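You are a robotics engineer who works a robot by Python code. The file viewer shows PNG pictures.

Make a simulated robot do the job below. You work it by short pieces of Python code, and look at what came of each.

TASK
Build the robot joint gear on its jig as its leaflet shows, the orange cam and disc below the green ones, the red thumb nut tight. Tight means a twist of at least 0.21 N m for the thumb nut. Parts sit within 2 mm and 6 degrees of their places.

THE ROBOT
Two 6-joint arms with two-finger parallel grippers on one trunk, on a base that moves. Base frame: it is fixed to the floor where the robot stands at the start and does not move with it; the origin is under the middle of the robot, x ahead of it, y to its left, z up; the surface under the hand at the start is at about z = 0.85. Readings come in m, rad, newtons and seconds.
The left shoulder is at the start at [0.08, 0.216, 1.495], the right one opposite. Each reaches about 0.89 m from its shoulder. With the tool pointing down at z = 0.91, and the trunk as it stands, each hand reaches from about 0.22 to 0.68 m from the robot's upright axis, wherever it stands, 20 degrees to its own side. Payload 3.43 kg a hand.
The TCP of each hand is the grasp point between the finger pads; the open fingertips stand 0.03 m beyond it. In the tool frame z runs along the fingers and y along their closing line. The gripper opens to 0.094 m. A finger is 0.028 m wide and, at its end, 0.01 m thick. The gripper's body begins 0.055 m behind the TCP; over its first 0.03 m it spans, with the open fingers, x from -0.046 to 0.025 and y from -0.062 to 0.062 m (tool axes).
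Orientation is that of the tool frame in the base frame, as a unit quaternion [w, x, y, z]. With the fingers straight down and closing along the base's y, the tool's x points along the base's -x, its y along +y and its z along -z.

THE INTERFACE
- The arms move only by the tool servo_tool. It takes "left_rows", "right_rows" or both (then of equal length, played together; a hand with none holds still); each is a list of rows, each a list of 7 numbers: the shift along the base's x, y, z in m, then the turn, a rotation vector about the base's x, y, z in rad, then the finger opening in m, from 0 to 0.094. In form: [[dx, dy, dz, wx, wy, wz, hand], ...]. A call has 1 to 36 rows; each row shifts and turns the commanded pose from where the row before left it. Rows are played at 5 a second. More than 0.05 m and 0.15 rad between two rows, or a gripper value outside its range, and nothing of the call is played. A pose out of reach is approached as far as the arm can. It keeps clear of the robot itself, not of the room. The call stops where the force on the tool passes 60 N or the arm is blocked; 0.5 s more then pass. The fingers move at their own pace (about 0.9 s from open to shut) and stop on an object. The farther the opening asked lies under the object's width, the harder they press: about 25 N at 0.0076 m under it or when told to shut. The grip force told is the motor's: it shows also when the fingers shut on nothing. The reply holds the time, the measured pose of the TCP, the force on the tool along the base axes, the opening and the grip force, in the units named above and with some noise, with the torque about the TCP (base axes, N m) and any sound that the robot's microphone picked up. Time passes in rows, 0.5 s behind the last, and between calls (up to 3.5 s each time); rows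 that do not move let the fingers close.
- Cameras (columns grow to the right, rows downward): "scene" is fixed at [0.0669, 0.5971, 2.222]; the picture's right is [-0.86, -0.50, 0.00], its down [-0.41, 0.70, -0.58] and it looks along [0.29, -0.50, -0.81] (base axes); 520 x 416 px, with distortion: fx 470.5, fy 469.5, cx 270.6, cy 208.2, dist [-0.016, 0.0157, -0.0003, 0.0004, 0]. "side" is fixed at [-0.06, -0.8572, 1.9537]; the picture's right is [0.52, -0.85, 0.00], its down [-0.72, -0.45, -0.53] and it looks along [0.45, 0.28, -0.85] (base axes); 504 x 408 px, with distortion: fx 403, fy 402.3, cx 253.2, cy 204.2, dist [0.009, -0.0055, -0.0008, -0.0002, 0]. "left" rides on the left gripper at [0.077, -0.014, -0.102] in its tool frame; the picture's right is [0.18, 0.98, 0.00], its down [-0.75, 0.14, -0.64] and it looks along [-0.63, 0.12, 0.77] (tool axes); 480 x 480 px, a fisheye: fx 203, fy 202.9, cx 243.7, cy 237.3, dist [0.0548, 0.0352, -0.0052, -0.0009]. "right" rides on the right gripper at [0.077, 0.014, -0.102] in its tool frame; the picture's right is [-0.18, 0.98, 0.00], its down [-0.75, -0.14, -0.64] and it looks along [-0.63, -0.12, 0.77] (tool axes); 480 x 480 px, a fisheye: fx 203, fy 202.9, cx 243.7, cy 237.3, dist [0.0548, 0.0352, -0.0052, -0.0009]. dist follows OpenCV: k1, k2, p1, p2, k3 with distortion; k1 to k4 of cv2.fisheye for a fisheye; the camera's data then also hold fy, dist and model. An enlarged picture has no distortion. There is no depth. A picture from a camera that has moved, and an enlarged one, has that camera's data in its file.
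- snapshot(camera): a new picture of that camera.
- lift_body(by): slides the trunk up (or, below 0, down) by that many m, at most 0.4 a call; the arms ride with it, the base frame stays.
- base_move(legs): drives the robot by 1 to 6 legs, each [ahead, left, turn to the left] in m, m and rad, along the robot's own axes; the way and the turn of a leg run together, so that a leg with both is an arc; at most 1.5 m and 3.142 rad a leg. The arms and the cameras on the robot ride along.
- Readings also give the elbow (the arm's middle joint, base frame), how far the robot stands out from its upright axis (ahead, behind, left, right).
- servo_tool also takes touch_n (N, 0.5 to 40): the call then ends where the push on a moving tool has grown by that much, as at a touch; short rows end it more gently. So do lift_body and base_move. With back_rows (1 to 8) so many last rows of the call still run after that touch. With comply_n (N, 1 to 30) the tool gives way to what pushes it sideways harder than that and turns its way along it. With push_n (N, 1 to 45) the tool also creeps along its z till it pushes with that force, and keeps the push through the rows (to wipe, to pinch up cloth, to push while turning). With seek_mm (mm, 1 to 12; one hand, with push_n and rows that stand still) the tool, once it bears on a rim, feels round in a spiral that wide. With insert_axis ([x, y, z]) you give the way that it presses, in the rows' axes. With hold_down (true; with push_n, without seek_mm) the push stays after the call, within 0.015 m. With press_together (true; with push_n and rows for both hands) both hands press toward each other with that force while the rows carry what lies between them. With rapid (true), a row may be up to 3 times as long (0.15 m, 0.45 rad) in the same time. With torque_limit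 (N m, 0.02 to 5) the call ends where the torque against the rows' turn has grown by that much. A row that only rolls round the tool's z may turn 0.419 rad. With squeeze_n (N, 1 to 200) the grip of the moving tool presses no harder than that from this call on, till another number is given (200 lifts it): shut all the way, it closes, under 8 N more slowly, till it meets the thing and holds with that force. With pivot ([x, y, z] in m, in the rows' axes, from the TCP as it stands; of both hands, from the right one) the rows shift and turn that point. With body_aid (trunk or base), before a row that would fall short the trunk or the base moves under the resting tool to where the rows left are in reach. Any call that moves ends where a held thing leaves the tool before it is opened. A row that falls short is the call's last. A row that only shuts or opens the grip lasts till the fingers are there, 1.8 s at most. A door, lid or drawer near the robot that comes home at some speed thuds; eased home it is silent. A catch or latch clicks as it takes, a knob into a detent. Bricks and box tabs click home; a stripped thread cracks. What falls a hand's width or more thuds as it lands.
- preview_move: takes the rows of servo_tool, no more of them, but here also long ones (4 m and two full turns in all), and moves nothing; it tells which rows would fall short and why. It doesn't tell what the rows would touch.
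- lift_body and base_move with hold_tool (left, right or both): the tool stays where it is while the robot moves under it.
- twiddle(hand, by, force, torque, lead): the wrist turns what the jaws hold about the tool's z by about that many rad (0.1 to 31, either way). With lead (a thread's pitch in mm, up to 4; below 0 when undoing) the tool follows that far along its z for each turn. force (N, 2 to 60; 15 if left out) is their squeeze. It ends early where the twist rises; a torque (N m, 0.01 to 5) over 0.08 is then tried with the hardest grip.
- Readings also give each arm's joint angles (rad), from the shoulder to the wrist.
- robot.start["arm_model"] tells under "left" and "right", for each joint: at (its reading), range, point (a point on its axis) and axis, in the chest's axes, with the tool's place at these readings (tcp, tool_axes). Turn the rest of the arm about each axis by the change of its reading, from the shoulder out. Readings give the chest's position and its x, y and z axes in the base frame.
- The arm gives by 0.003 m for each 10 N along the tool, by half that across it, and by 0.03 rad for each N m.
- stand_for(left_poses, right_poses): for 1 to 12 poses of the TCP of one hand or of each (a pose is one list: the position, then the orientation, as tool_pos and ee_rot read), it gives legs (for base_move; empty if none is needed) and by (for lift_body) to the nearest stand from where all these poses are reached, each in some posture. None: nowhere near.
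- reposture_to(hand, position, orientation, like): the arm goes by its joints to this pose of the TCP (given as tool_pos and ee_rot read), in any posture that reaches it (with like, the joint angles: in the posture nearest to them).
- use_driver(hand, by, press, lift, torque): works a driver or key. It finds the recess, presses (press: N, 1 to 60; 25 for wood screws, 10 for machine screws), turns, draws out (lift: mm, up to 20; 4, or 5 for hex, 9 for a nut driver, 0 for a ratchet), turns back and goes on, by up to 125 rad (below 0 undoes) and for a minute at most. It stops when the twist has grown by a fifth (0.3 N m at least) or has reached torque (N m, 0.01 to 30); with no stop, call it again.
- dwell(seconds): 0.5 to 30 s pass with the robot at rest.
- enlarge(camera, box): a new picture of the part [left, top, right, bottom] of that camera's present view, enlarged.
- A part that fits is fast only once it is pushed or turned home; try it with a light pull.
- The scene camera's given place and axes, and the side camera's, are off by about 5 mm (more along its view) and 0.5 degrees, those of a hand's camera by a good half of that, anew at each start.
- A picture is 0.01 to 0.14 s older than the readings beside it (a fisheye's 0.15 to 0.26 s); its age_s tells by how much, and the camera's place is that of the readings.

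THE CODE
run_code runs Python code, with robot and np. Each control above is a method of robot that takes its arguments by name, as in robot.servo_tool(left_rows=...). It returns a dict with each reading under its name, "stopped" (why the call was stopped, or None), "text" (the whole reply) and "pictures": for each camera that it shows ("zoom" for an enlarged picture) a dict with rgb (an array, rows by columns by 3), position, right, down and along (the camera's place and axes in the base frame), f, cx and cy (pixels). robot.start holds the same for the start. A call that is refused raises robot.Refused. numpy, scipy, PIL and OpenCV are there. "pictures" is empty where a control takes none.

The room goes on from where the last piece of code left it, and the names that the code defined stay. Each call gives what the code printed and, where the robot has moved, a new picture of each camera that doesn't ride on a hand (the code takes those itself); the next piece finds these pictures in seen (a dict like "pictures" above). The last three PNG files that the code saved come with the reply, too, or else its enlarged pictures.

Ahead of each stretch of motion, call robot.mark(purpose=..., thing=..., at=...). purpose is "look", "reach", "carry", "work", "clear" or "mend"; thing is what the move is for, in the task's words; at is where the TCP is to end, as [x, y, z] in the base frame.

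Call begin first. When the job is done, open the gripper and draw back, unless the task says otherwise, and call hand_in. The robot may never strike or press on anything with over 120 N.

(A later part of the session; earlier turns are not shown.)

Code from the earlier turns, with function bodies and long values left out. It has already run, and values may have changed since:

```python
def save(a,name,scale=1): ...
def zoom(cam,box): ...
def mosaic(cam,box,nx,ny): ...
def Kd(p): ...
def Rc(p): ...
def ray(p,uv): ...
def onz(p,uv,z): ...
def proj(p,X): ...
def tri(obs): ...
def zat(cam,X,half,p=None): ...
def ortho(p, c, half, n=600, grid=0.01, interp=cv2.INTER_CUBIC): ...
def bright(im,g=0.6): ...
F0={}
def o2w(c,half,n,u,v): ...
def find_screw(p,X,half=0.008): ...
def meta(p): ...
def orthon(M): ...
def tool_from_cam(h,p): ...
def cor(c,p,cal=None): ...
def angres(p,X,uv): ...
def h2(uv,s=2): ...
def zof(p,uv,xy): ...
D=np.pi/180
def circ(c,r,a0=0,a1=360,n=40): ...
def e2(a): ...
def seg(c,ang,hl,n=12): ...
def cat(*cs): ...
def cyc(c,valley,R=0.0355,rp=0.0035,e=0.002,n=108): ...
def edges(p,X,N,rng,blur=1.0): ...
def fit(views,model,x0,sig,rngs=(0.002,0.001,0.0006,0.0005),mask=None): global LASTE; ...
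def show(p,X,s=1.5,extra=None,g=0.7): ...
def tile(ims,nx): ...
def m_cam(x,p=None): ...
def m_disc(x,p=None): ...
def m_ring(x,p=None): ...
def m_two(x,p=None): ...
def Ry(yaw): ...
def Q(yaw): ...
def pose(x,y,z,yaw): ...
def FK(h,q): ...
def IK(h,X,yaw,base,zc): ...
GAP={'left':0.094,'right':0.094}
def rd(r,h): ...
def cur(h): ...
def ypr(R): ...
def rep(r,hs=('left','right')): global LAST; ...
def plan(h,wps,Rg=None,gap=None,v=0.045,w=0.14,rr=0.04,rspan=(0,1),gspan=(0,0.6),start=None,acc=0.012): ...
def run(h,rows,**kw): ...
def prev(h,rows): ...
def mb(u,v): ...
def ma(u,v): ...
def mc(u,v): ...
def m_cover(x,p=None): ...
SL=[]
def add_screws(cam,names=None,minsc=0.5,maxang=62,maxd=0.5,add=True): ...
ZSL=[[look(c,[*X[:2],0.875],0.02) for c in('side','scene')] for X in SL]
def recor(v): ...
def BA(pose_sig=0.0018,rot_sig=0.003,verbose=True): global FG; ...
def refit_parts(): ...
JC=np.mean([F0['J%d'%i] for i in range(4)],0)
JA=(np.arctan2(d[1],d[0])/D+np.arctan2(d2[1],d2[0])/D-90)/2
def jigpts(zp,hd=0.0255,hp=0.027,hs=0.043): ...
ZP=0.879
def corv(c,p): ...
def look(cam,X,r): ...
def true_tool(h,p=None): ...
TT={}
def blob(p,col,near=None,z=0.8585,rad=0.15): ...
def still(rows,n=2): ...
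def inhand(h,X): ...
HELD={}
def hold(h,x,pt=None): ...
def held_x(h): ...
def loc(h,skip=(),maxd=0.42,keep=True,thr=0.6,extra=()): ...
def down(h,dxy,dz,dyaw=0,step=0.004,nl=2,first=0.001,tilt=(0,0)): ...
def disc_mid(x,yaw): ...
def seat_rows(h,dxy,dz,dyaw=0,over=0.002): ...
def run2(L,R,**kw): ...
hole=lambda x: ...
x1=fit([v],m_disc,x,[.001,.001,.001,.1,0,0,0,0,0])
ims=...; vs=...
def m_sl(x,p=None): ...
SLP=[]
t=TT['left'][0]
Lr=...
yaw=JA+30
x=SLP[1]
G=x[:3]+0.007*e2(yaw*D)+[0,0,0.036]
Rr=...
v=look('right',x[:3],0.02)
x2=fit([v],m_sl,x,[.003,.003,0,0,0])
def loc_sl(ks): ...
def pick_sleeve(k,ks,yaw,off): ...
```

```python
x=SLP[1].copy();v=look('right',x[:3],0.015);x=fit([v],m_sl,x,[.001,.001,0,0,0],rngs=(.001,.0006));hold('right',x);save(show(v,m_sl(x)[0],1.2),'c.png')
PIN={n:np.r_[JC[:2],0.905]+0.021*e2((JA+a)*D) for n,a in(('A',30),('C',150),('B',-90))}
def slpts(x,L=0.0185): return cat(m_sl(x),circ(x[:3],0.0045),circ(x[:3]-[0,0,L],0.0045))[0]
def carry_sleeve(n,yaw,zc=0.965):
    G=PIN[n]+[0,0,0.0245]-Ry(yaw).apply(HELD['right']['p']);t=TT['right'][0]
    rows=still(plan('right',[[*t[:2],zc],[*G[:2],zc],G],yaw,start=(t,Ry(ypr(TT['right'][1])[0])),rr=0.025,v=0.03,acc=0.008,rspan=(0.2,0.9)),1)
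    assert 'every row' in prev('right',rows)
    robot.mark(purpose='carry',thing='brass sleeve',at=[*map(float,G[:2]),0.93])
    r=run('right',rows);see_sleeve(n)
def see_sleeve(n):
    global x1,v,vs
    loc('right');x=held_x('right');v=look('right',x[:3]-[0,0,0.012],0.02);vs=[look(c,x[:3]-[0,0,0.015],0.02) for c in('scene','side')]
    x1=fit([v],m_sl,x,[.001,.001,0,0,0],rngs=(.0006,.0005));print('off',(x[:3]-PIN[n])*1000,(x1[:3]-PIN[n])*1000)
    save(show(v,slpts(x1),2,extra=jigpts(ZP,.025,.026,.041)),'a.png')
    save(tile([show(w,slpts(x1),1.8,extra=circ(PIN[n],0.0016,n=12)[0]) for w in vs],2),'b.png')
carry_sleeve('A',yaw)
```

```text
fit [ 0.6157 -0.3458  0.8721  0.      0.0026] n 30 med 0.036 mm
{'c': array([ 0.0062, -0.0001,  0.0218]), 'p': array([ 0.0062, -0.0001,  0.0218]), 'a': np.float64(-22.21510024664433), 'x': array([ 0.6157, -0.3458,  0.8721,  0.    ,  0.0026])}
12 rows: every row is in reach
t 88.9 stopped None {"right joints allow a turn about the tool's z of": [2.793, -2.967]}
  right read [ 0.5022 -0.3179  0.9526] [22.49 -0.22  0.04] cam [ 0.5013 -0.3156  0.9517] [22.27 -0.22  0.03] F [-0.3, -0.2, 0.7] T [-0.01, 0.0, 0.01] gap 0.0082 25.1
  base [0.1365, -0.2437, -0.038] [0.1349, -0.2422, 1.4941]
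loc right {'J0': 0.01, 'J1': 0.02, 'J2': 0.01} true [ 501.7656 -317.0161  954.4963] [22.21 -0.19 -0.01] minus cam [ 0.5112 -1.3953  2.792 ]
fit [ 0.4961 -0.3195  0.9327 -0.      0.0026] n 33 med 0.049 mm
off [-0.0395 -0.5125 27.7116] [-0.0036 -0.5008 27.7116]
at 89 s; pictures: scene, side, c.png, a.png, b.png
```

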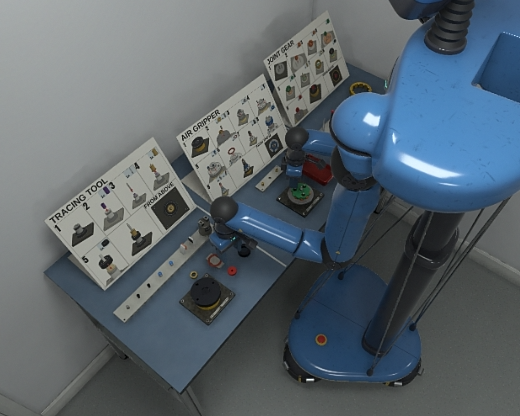

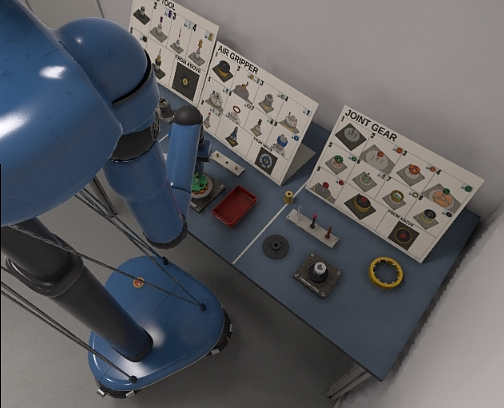

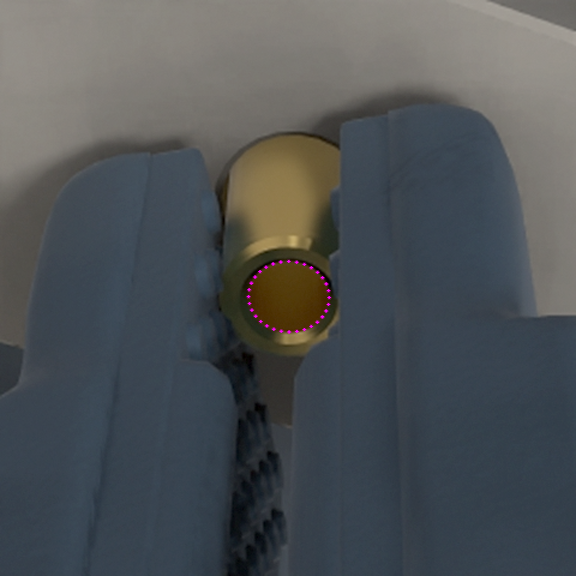

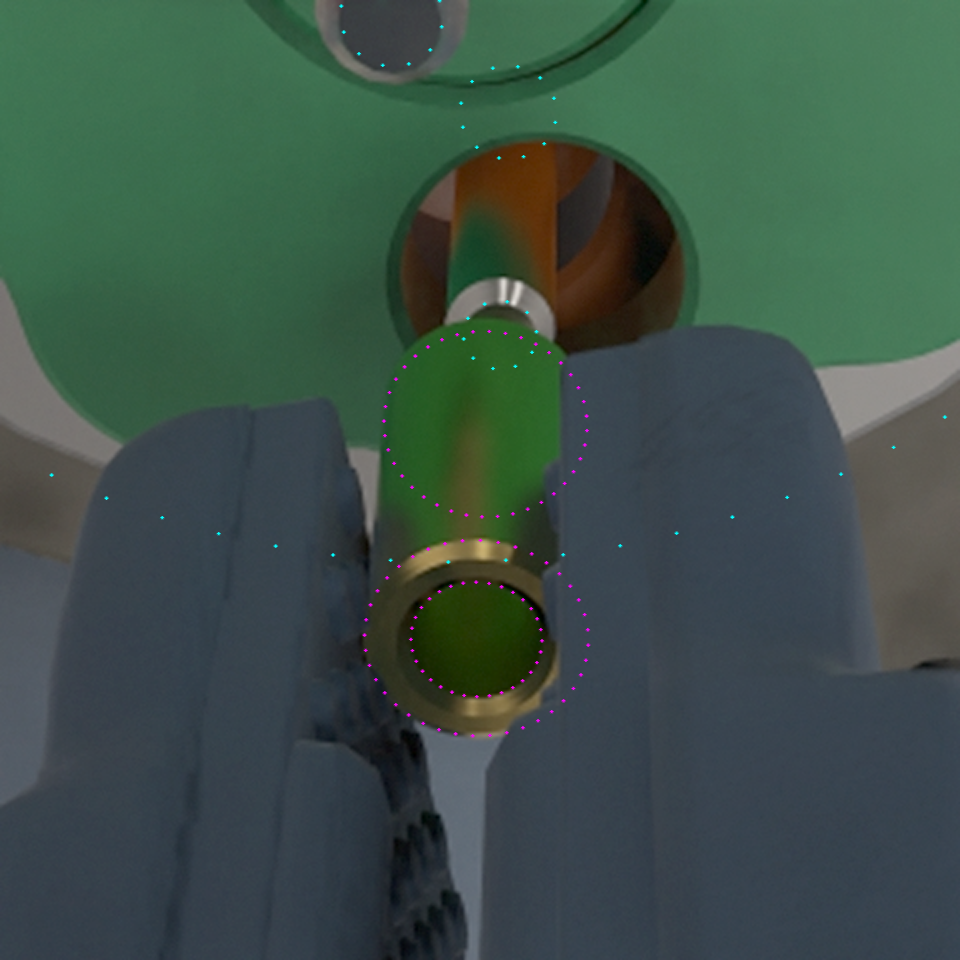

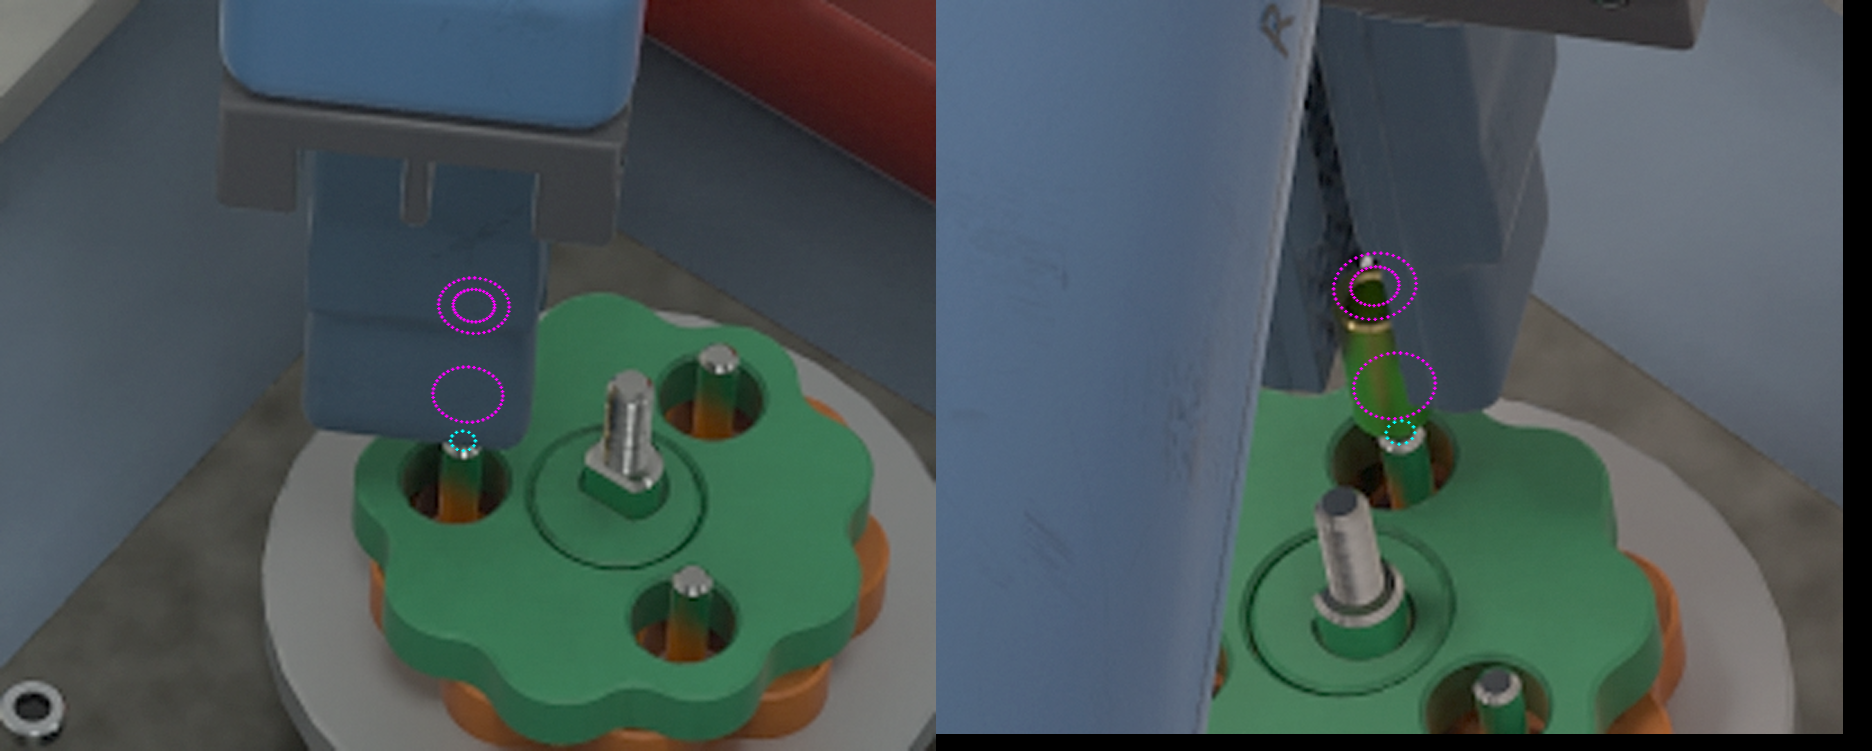

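```python
def insert_sleeve(n,dz,k=1.0):
    off=(x1[:3]-PIN[n])[:2];g=GAP['right']
    rows=down('right',-off*k,0.010,0,step=0.002,first=0.001)+down('right',(0,0),dz-0.010,0,step=0.002,first=0.002)
    r=run('right',still(rows,2),touch_n=6);see_sleeve(n)
insert_sleeve('A',0.0225)
```

```text
t 92.1 stopped None {'left_mean force': [0.01, 0.41, -0.22], 'right_mean force': [0.62, -2.6, 0.6], "right joints allow a turn about the tool's z of": [2.793, -2.967]}
  right read [ 0.5032 -0.317   0.9299] [22.48 -0.36 -0.05] cam [ 0.5023 -0.3163  0.9292] [22.43 -0.37 -0.01] F [1.4, -2.2, 1.0] T [-0.07, 0.01, 0.04] gap 0.0082 25.3
  base [0.1365, -0.2437, -0.038] [0.1349, -0.2427, 1.4941]
loc right {'J0': 0.01, 'J1': 0.02, 'J2': 0.02} true [ 501.7675 -316.2866  929.8822] [22.25 -0.28  0.02] minus cam [-0.5142  0.0064  0.6849]
fit [ 0.4962 -0.3187  0.9081  0.0006  0.0026] n 34 med 0.035 mm
off [-0.0002  0.2244  3.087 ] [0.0658 0.2281 3.087 ]
at 92 s; pictures: scene, side, a.png, b.png
```

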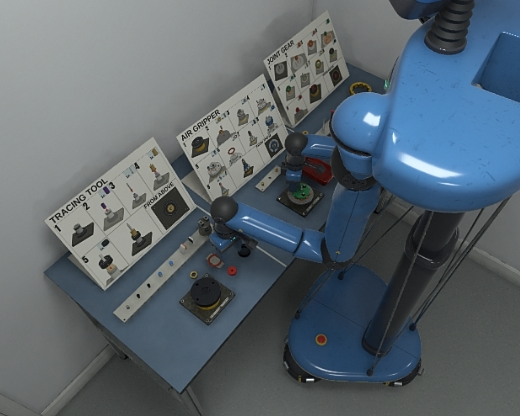

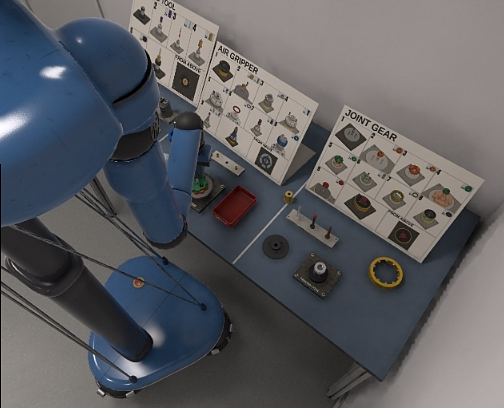

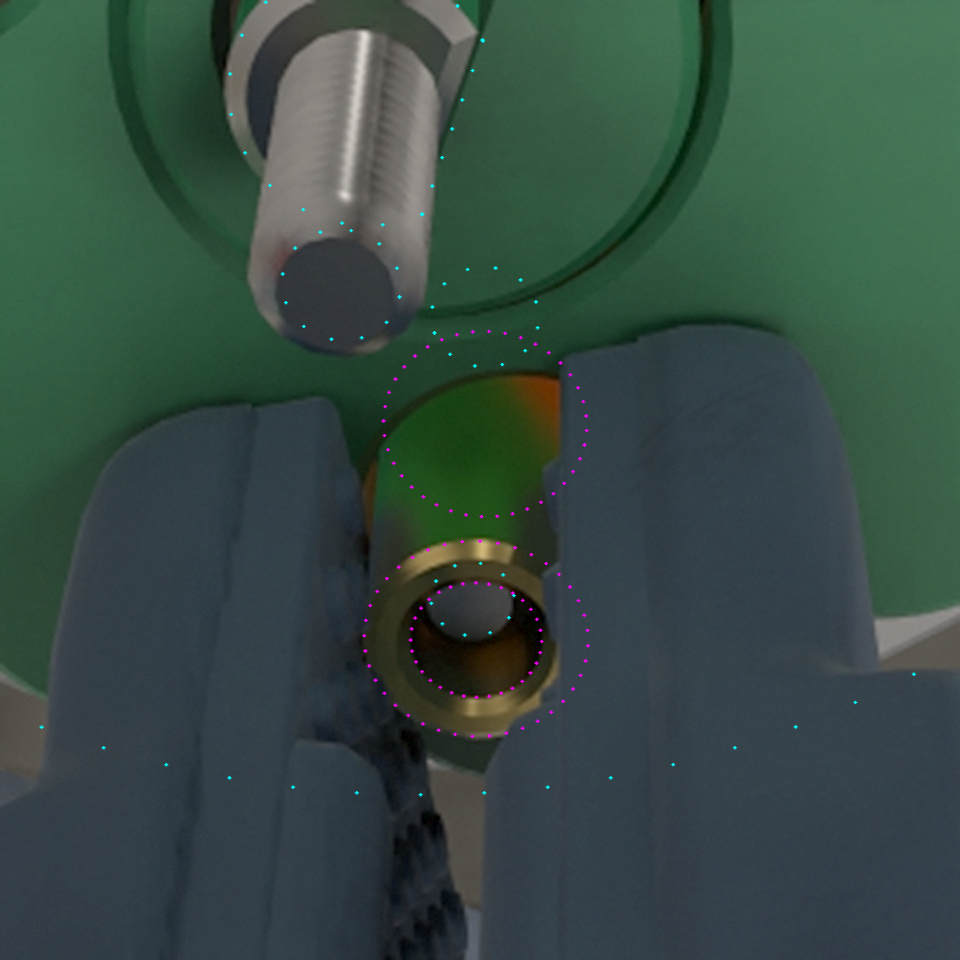

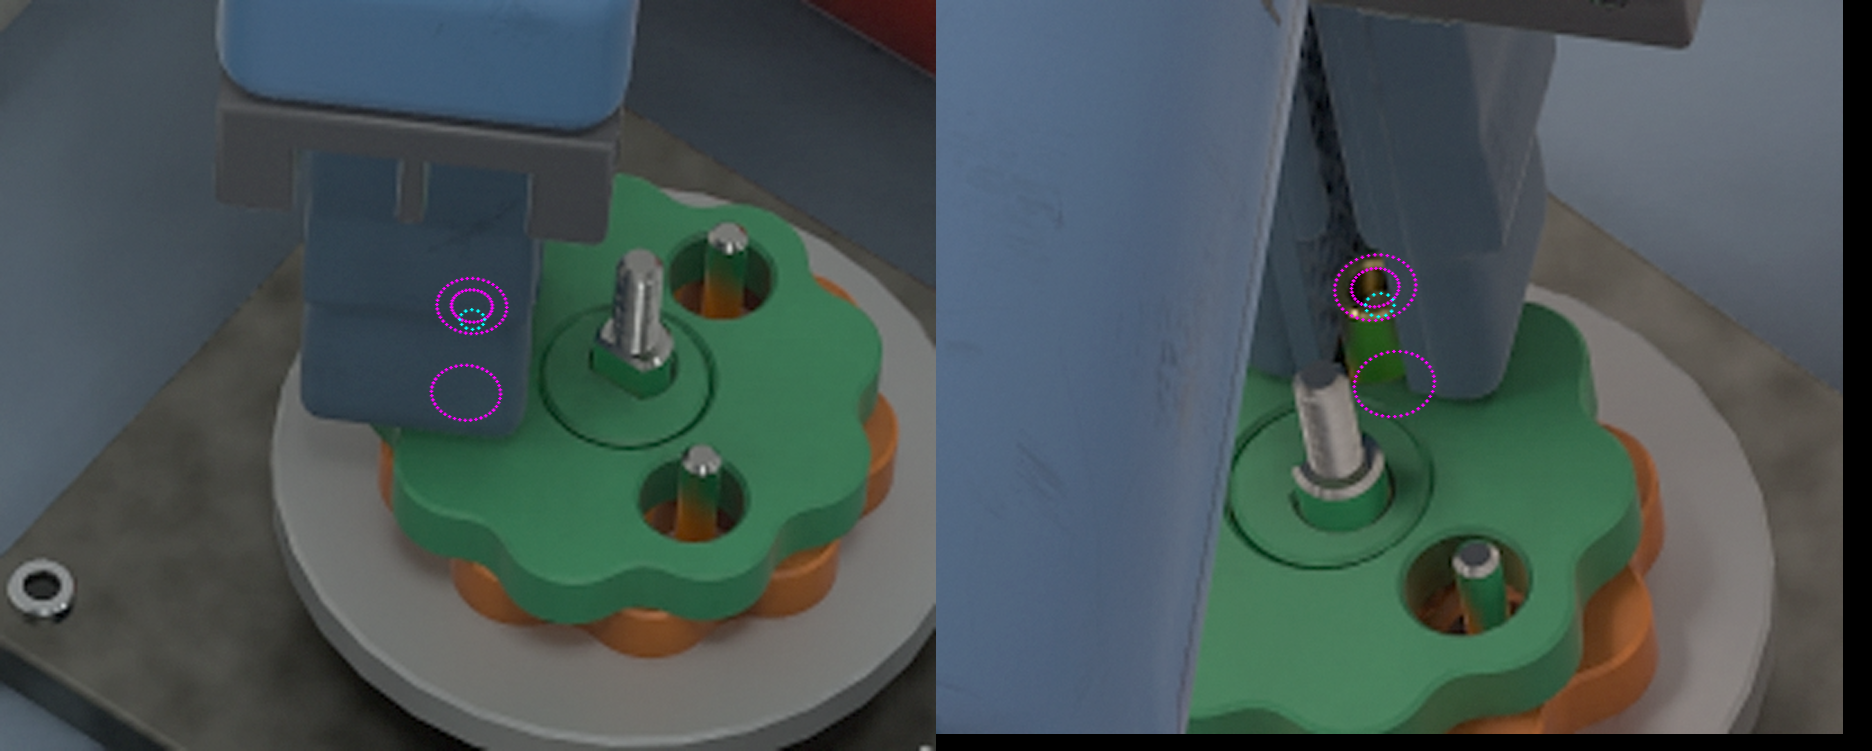

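```python
def release_sleeve(n):
    robot.mark(purpose='clear',thing='brass sleeve',at=[*map(float,TT['right'][0]+[0,0,0.03])])
    r=run('right',[[0,0,0,0,0,0,0.02]]);loc('right')
    X=np.r_[PIN[n][:2],ZP+0.0195];v=look('right',X,0.02)
    save(show(v,circ(X,0.0045)[0],2),'a.png')
release_sleeve('A')
```

```text
t 92.9 stopped None {'left_mean force': [0.0, 0.05, 0.01], 'right_mean force': [0.63, -1.66, 0.58], "right joints allow a turn about the tool's z of": [2.793, -2.967]}
  right read [ 0.5023 -0.3145  0.9303] [22.6  -0.11  0.02] cam [ 0.5016 -0.3151  0.9278] [22.34 -0.11  0.12] F [-0.3, -0.4, 0.6] T [-0.02, -0.01, 0.0] gap 0.02 0.1
  base [0.1365, -0.2436, -0.037] [0.1332, -0.2426, 1.494]
loc right {'J0': 0.01, 'J1': 0.01, 'J2': 0.01} true [ 501.557  -315.3094  929.76  ] [22.29  0.01  0.21] minus cam [-0.08   -0.2507  1.9776]
at 93 s; pictures: scene, side, a.png
```

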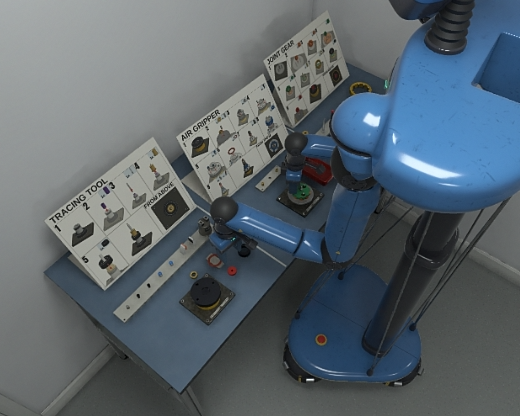

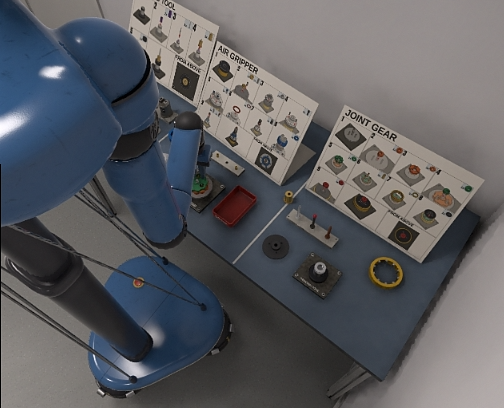

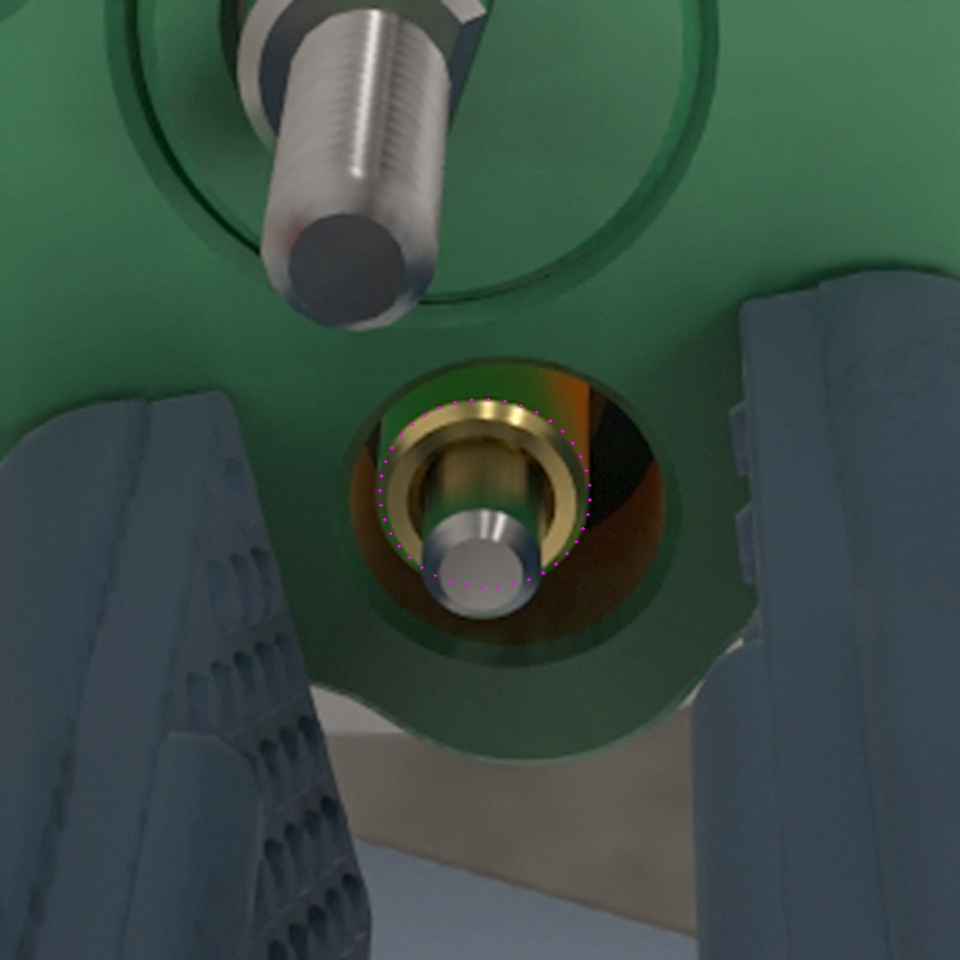

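```python
def reach_sleeve(k,yaw,off,zc=0.962):
    x=SLP[k];G=x[:3]+off*e2(yaw*D)+[0,0,0.036];t=TT['right'][0]
    rows=still(plan('right',[[*t[:2],zc],[*G[:2],0.945],G],yaw,start=(t,Ry(ypr(TT['right'][1])[0])),rr=0.012,v=0.03,acc=0.008,rspan=(0.18,0.85)),2)
    print((t+np.cumsum(np.array(rows)[:,:3],0))[:5])
    assert 'every row' in prev('right',rows)
    robot.mark(purpose='reach',thing='brass sleeve',at=[*map(float,G[:2]),0.897])
    run('right',rows)
def pick_sleeve(k,ks,yaw,off):
    loc_sl(ks);x=SLP[k].copy();v=look('right',x[:3],0.015);x=fit([v],m_sl,x,[.003,.003,0,0,0],rngs=(.001,.0006));save(show(v,m_sl(x)[0],1.5),'b.png')
    assert np.linalg.norm(x[:2]-SLP[k][:2])<0.001 and LASTE[0][1].sum()>20
    G=np.r_[x[:2],0.8965]+off*e2(yaw*D)
    r=run('right',still(plan('right',[G+[0,0,0.006],G],None,start=TT['right'],v=0.008,acc=0.004),2));loc_sl(ks)
    c=inhand('right',x[:3]);print('before grip',c*1000)
    d=TT['right'][1].apply([0,c[1],0]) if abs(c[1])>0.0006 else np.zeros(3)
    rows=([[*map(float,d*0.7),0,0,0,GAP['right']]] if d.any() else [])+[[0,0,0,0,0,0,0.0]]*2
    r=run('right',rows);loc_sl([j for j in ks if j!=k])
    c=inhand('right',SLP[k][:3]);print(c*1000);x[:3]=TT['right'][0]+TT['right'][1].apply([c[0],-0.0001,c[2]])
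    v=look('right',x[:3],0.015)
    if off>0.004: x=fit([v],m_sl,x,[.001,.001,0,0,0],rngs=(.001,.0006))
    hold('right',x);save(show(v,m_sl(x)[0],1.5),'c.png')
yaw=JA-30
reach_sleeve(0,yaw,0.0);pick_sleeve(0,[0,2],yaw,0.0)
```

```text
[[ 0.5016 -0.3153  0.9335]
 [ 0.5016 -0.3153  0.9445]
 [ 0.5075 -0.3148  0.9601]
 [ 0.5213 -0.3135  0.9592]
 [ 0.536  -0.3121  0.9571]]
16 rows: every row is in reach
t 96.2 stopped None {'left_mean force': [-0.21, -0.18, 0.23], 'right_mean force': [-0.28, -0.03, 0.25], "right joints allow a turn about the tool's z of": [1.92, -4.014]}
  right read [ 0.6226 -0.3042  0.908 ] [-37.7   -0.25   0.03] cam [ 0.6211 -0.3031  0.9072] [-37.77  -0.14   0.  ] F [0.5, -0.6, -0.3] T [-0.02, -0.04, 0.05] gap 0.02 0.0
  base [0.1365, -0.2437, -0.038] [0.1336, -0.2429, 1.494]
loc right {'J0': 0.02, 'J3': 0.01, 'sl2': 0.01} true [ 621.5146 -303.966   908.0581] [-37.85  -0.09  -0.01] minus cam [ 0.3748 -0.8433  0.8339]
fit [ 0.6208 -0.304   0.8721  0.      0.0027] n 34 med 0.105 mm
t 97.5 stopped None {'left_mean force': [0.5, 0.03, 0.37], 'right_mean force': [-0.17, 0.73, -0.15], "right joints allow a turn about the tool's z of": [1.92, -4.014]}
  right read [ 0.6221 -0.3047  0.8971] [-37.7   -0.25   0.03] cam [ 0.6199 -0.3047  0.896 ] [-37.76  -0.18   0.1 ] F [0.2, -0.2, -0.2] T [0.0, 0.0, 0.0] gap 0.02 0.2
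  base [0.1365, -0.2437, -0.038] [0.1336, -0.243, 1.494]
loc right {'J0': 0.02, 'J3': 0.01, 'sl2': 0.01} true [ 620.5958 -304.6712  896.3553] [-37.84  -0.02   0.04] minus cam [0.6712 0.0713 0.3902]
before grip [ 0.2452  0.6893 24.2473]
t 98.6 stopped None {'left_mean force': [-0.24, -0.52, -0.22], 'right_mean force': [0.01, 0.14, 0.41], "right joints allow a turn about the tool's z of": [1.92, -4.014]}
  right read [ 0.6214 -0.3027  0.8975] [-37.7   -0.25   0.03] cam [ 0.622  -0.3029  0.8965] [-37.75  -0.24   0.15] F [-0.6, 0.7, 1.2] T [0.01, 0.01, -0.04] gap 0.0078 24.9
  base [0.1365, -0.2437, -0.038] [0.1334, -0.243, 1.494]
loc right {'J0': 0.05, 'J3': 0.03, 'sl2': 0.04} true [ 620.8692 -304.6827  897.1913] [-37.89   0.     0.14] minus cam [-1.1685 -1.7339  0.7211]
[ 0.0698  0.4869 25.0839]
{'c': array([ 0.0001, -0.0001,  0.0251]), 'p': array([ 0.0001, -0.0001,  0.0251]), 'a': np.float64(37.893358662620464), 'x': array([ 0.6208, -0.3047,  0.8721,  0.    ,  0.0027])}
at 99 s; pictures: scene, side, b.png, c.png
```

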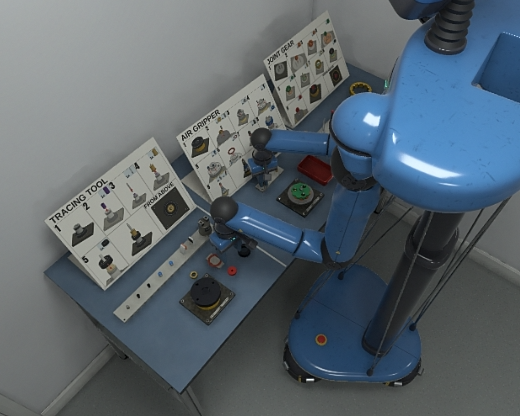

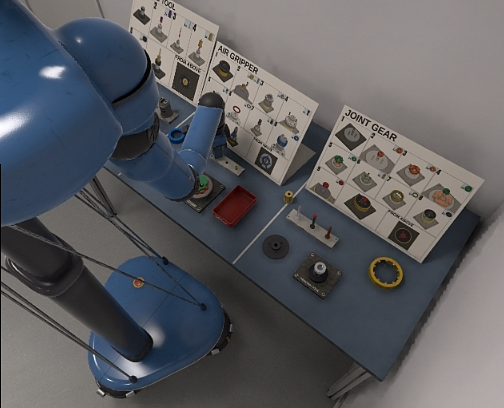

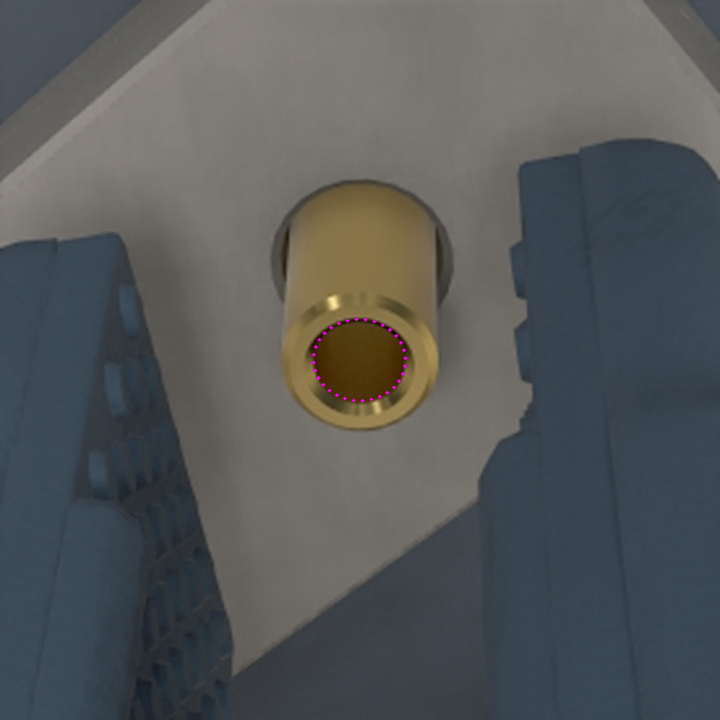

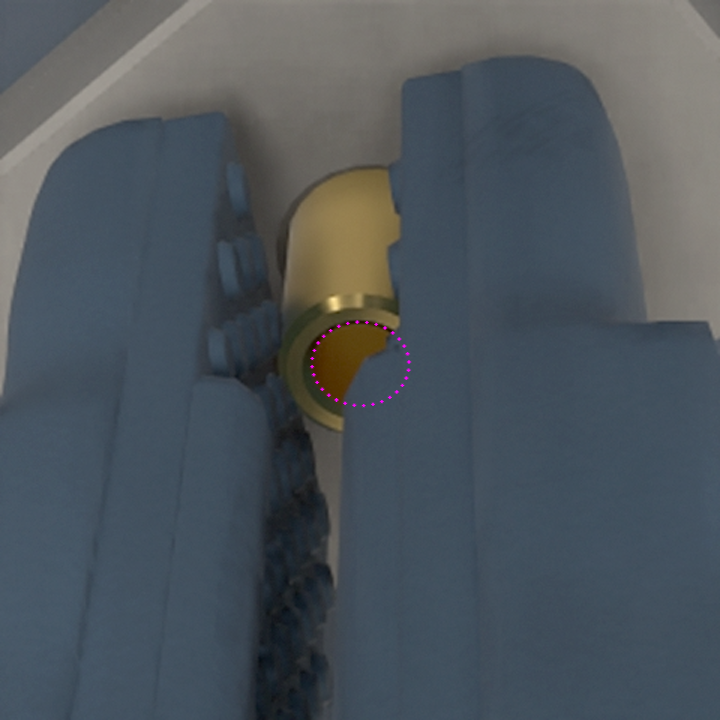

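```python
def carry_sleeve(n,yaw,zc=0.965):
    G=PIN[n]+[0,0,0.0235]-Ry(yaw).apply(HELD['right']['p']);t=TT['right'][0]
    rows=still(plan('right',[[*t[:2],zc],[*G[:2],zc],G],yaw,start=(t,Ry(ypr(TT['right'][1])[0])),rr=0.025,v=0.03,acc=0.008,rspan=(0.2,0.9)),2)
    assert 'every row' in prev('right',rows)
    robot.mark(purpose='carry',thing='brass sleeve',at=[*map(float,G[:2]),0.93])
    r=run('right',rows);see_sleeve(n)
carry_sleeve('C',yaw,0.972)
```

```text
14 rows: every row is in reach
t 101.5 stopped None {'left_mean force': [-0.01, -0.12, 0.02], 'right_mean force': [0.38, -0.13, 0.16], "right joints allow a turn about the tool's z of": [1.745, -4.189]}
  right read [ 0.4622 -0.3134  0.9523] [-37.7   -0.25   0.03] cam [ 0.4603 -0.3122  0.9511] [-37.7   -0.25  -0.03] F [0.1, 0.6, 0.8] T [-0.02, -0.04, 0.0] gap 0.0078 25.1
  base [0.1365, -0.2437, -0.038] [0.1333, -0.2431, 1.494]
loc right {'J1': 0.02, 'J2': 0.03, 'J3': 0.02} true [ 460.8161 -312.3388  951.3971] [-37.86  -0.16  -0.05] minus cam [ 0.507  -0.1258  0.3391]
fit [ 0.4606 -0.3124  0.9263  0.0005  0.0027] n 28 med 0.084 mm
off [ 0.6736  1.6686 21.313 ] [ 0.4827  1.6783 21.313 ]
at 102 s; pictures: scene, side, a.png, b.png
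```

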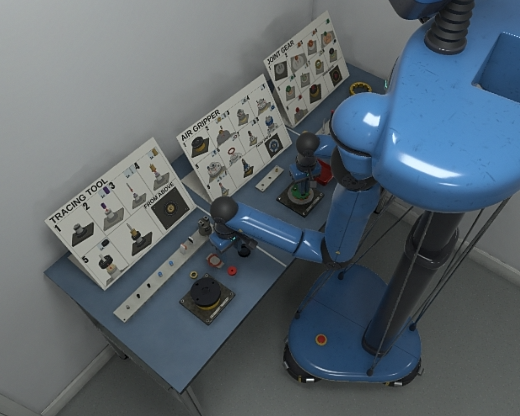

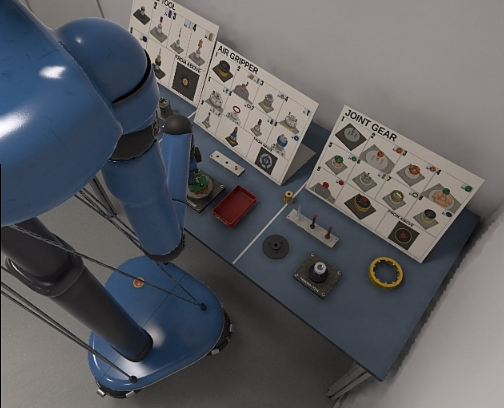

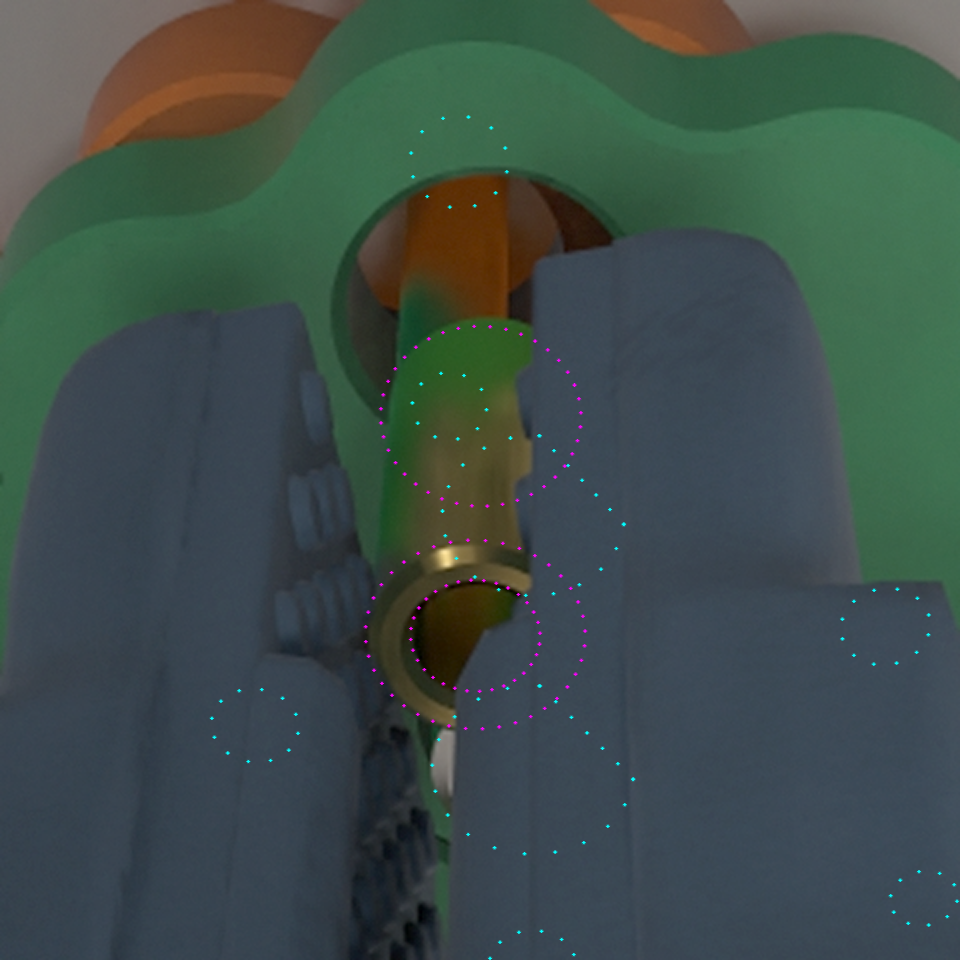

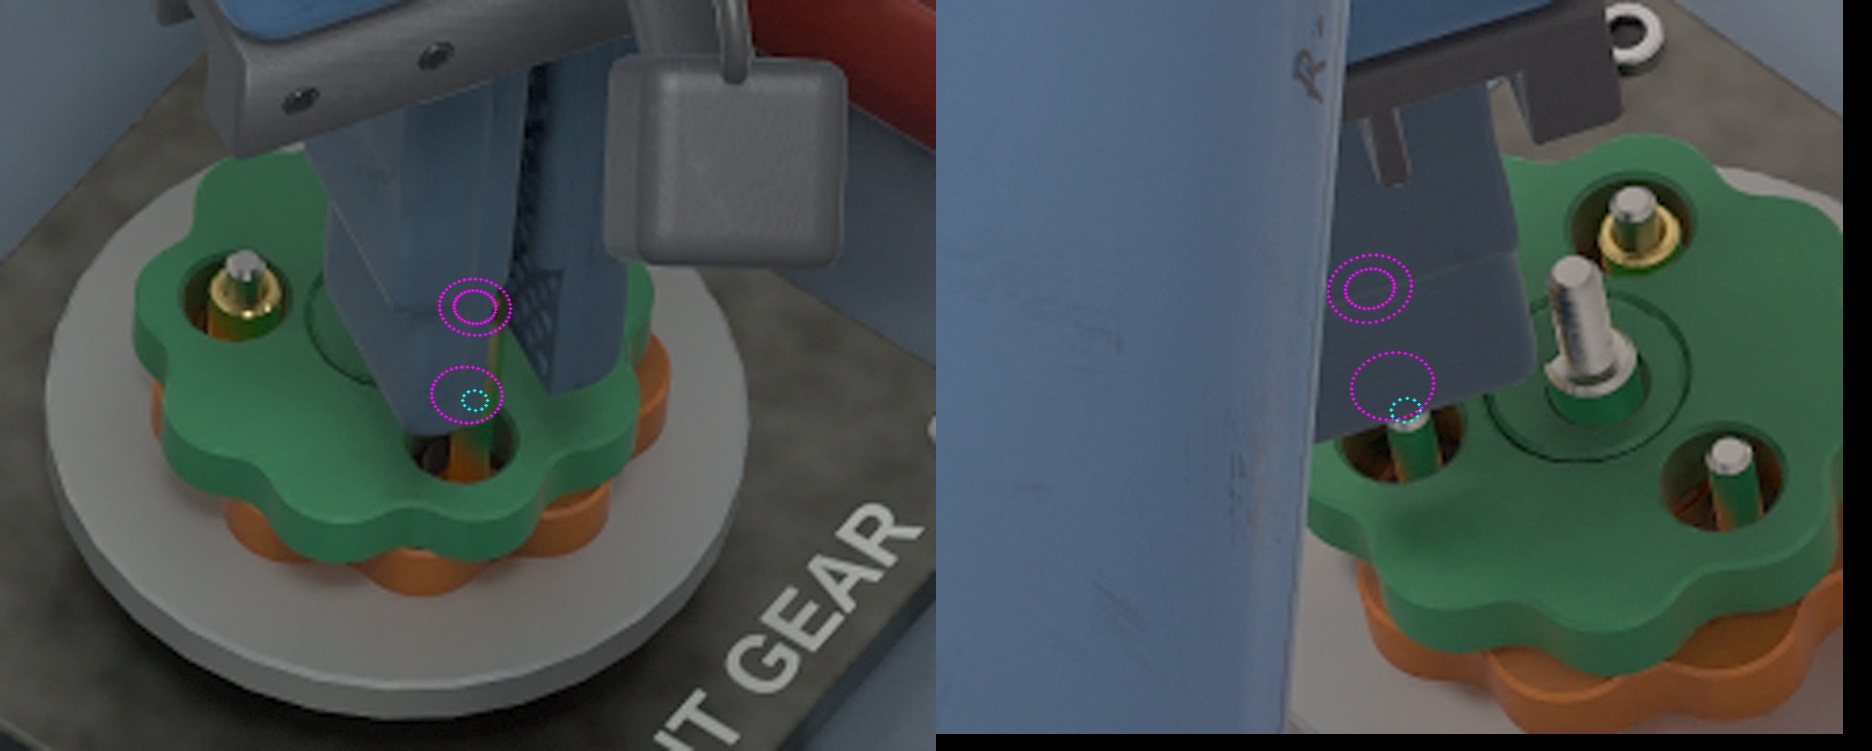

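```python
def insert_sleeve(n,k=0.85,zend=0.9304):
    off=(x1[:3]-PIN[n])[:2];dz=TT['right'][0][2]-zend
    rows=down('right',-off*k,0.006,0,step=0.0014,first=0.0003)+down('right',(0,0),dz-0.006,0,step=0.002,first=0.002)
    r=run('right',still(rows,2),touch_n=6);see_sleeve(n);return r
r=insert_sleeve('C')
if not r['stopped'] and TT['right'][0][2]<0.9325 and np.linalg.norm((x1[:3]-PIN['C'])[:2])<0.001: release_sleeve('C')
```

```text
t 104.9 stopped None {'left_mean force': [-0.12, -0.31, -0.08], 'right_mean force': [-0.31, -0.24, -0.34], "right joints allow a turn about the tool's z of": [1.745, -4.189]}
  right read [ 0.4616 -0.3148  0.932 ] [-37.7   -0.25   0.03] cam [ 0.4603 -0.3142  0.931 ] [-37.76  -0.1   -0.05] F [-0.3, 0.4, 0.5] T [0.01, 0.02, 0.03] gap 0.0078 25.3
  base [0.1365, -0.2437, -0.038] [0.1334, -0.243, 1.494]
loc right {'J0': 6.33, 'J1': 0.04, 'J2': 0.01, 'J3': 0.06} true [ 460.5886 -314.6356  931.8348] [-37.84   0.19   0.48] minus cam [ 0.3096 -0.4336  0.7966]
fit [ 0.4604 -0.3145  0.9067  0.0009  0.0027] n 27 med 0.058 mm
off [ 0.2919 -0.3971  1.7519] [ 0.3137 -0.4899  1.7519]
t 105.7 stopped None {'left_mean force': [-0.17, 0.47, -0.27], 'right_mean force': [0.12, 0.17, 0.1], "right joints allow a turn about the tool's z of": [1.745, -4.189]}
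  right read [ 0.4617 -0.3147  0.9318] [-37.7   -0.25   0.03] cam [ 0.4605 -0.3142  0.9308] [-37.76  -0.09  -0.05] F [-0.5, 0.3, 0.1] T [-0.04, 0.03, 0.03] gap 0.0199 0.2
  base [0.1365, -0.2437, -0.038] [0.1334, -0.2431, 1.494]
loc right {'J0': 0.02, 'J1': 0.01, 'J2': 0.0, 'J3': 0.02} true [ 460.3909 -314.3155  931.4244] [-37.87  -0.03   0.18] minus cam [-0.0626 -0.1096  0.5971]
at 106 s; pictures: scene, side, b.png, a.png
```

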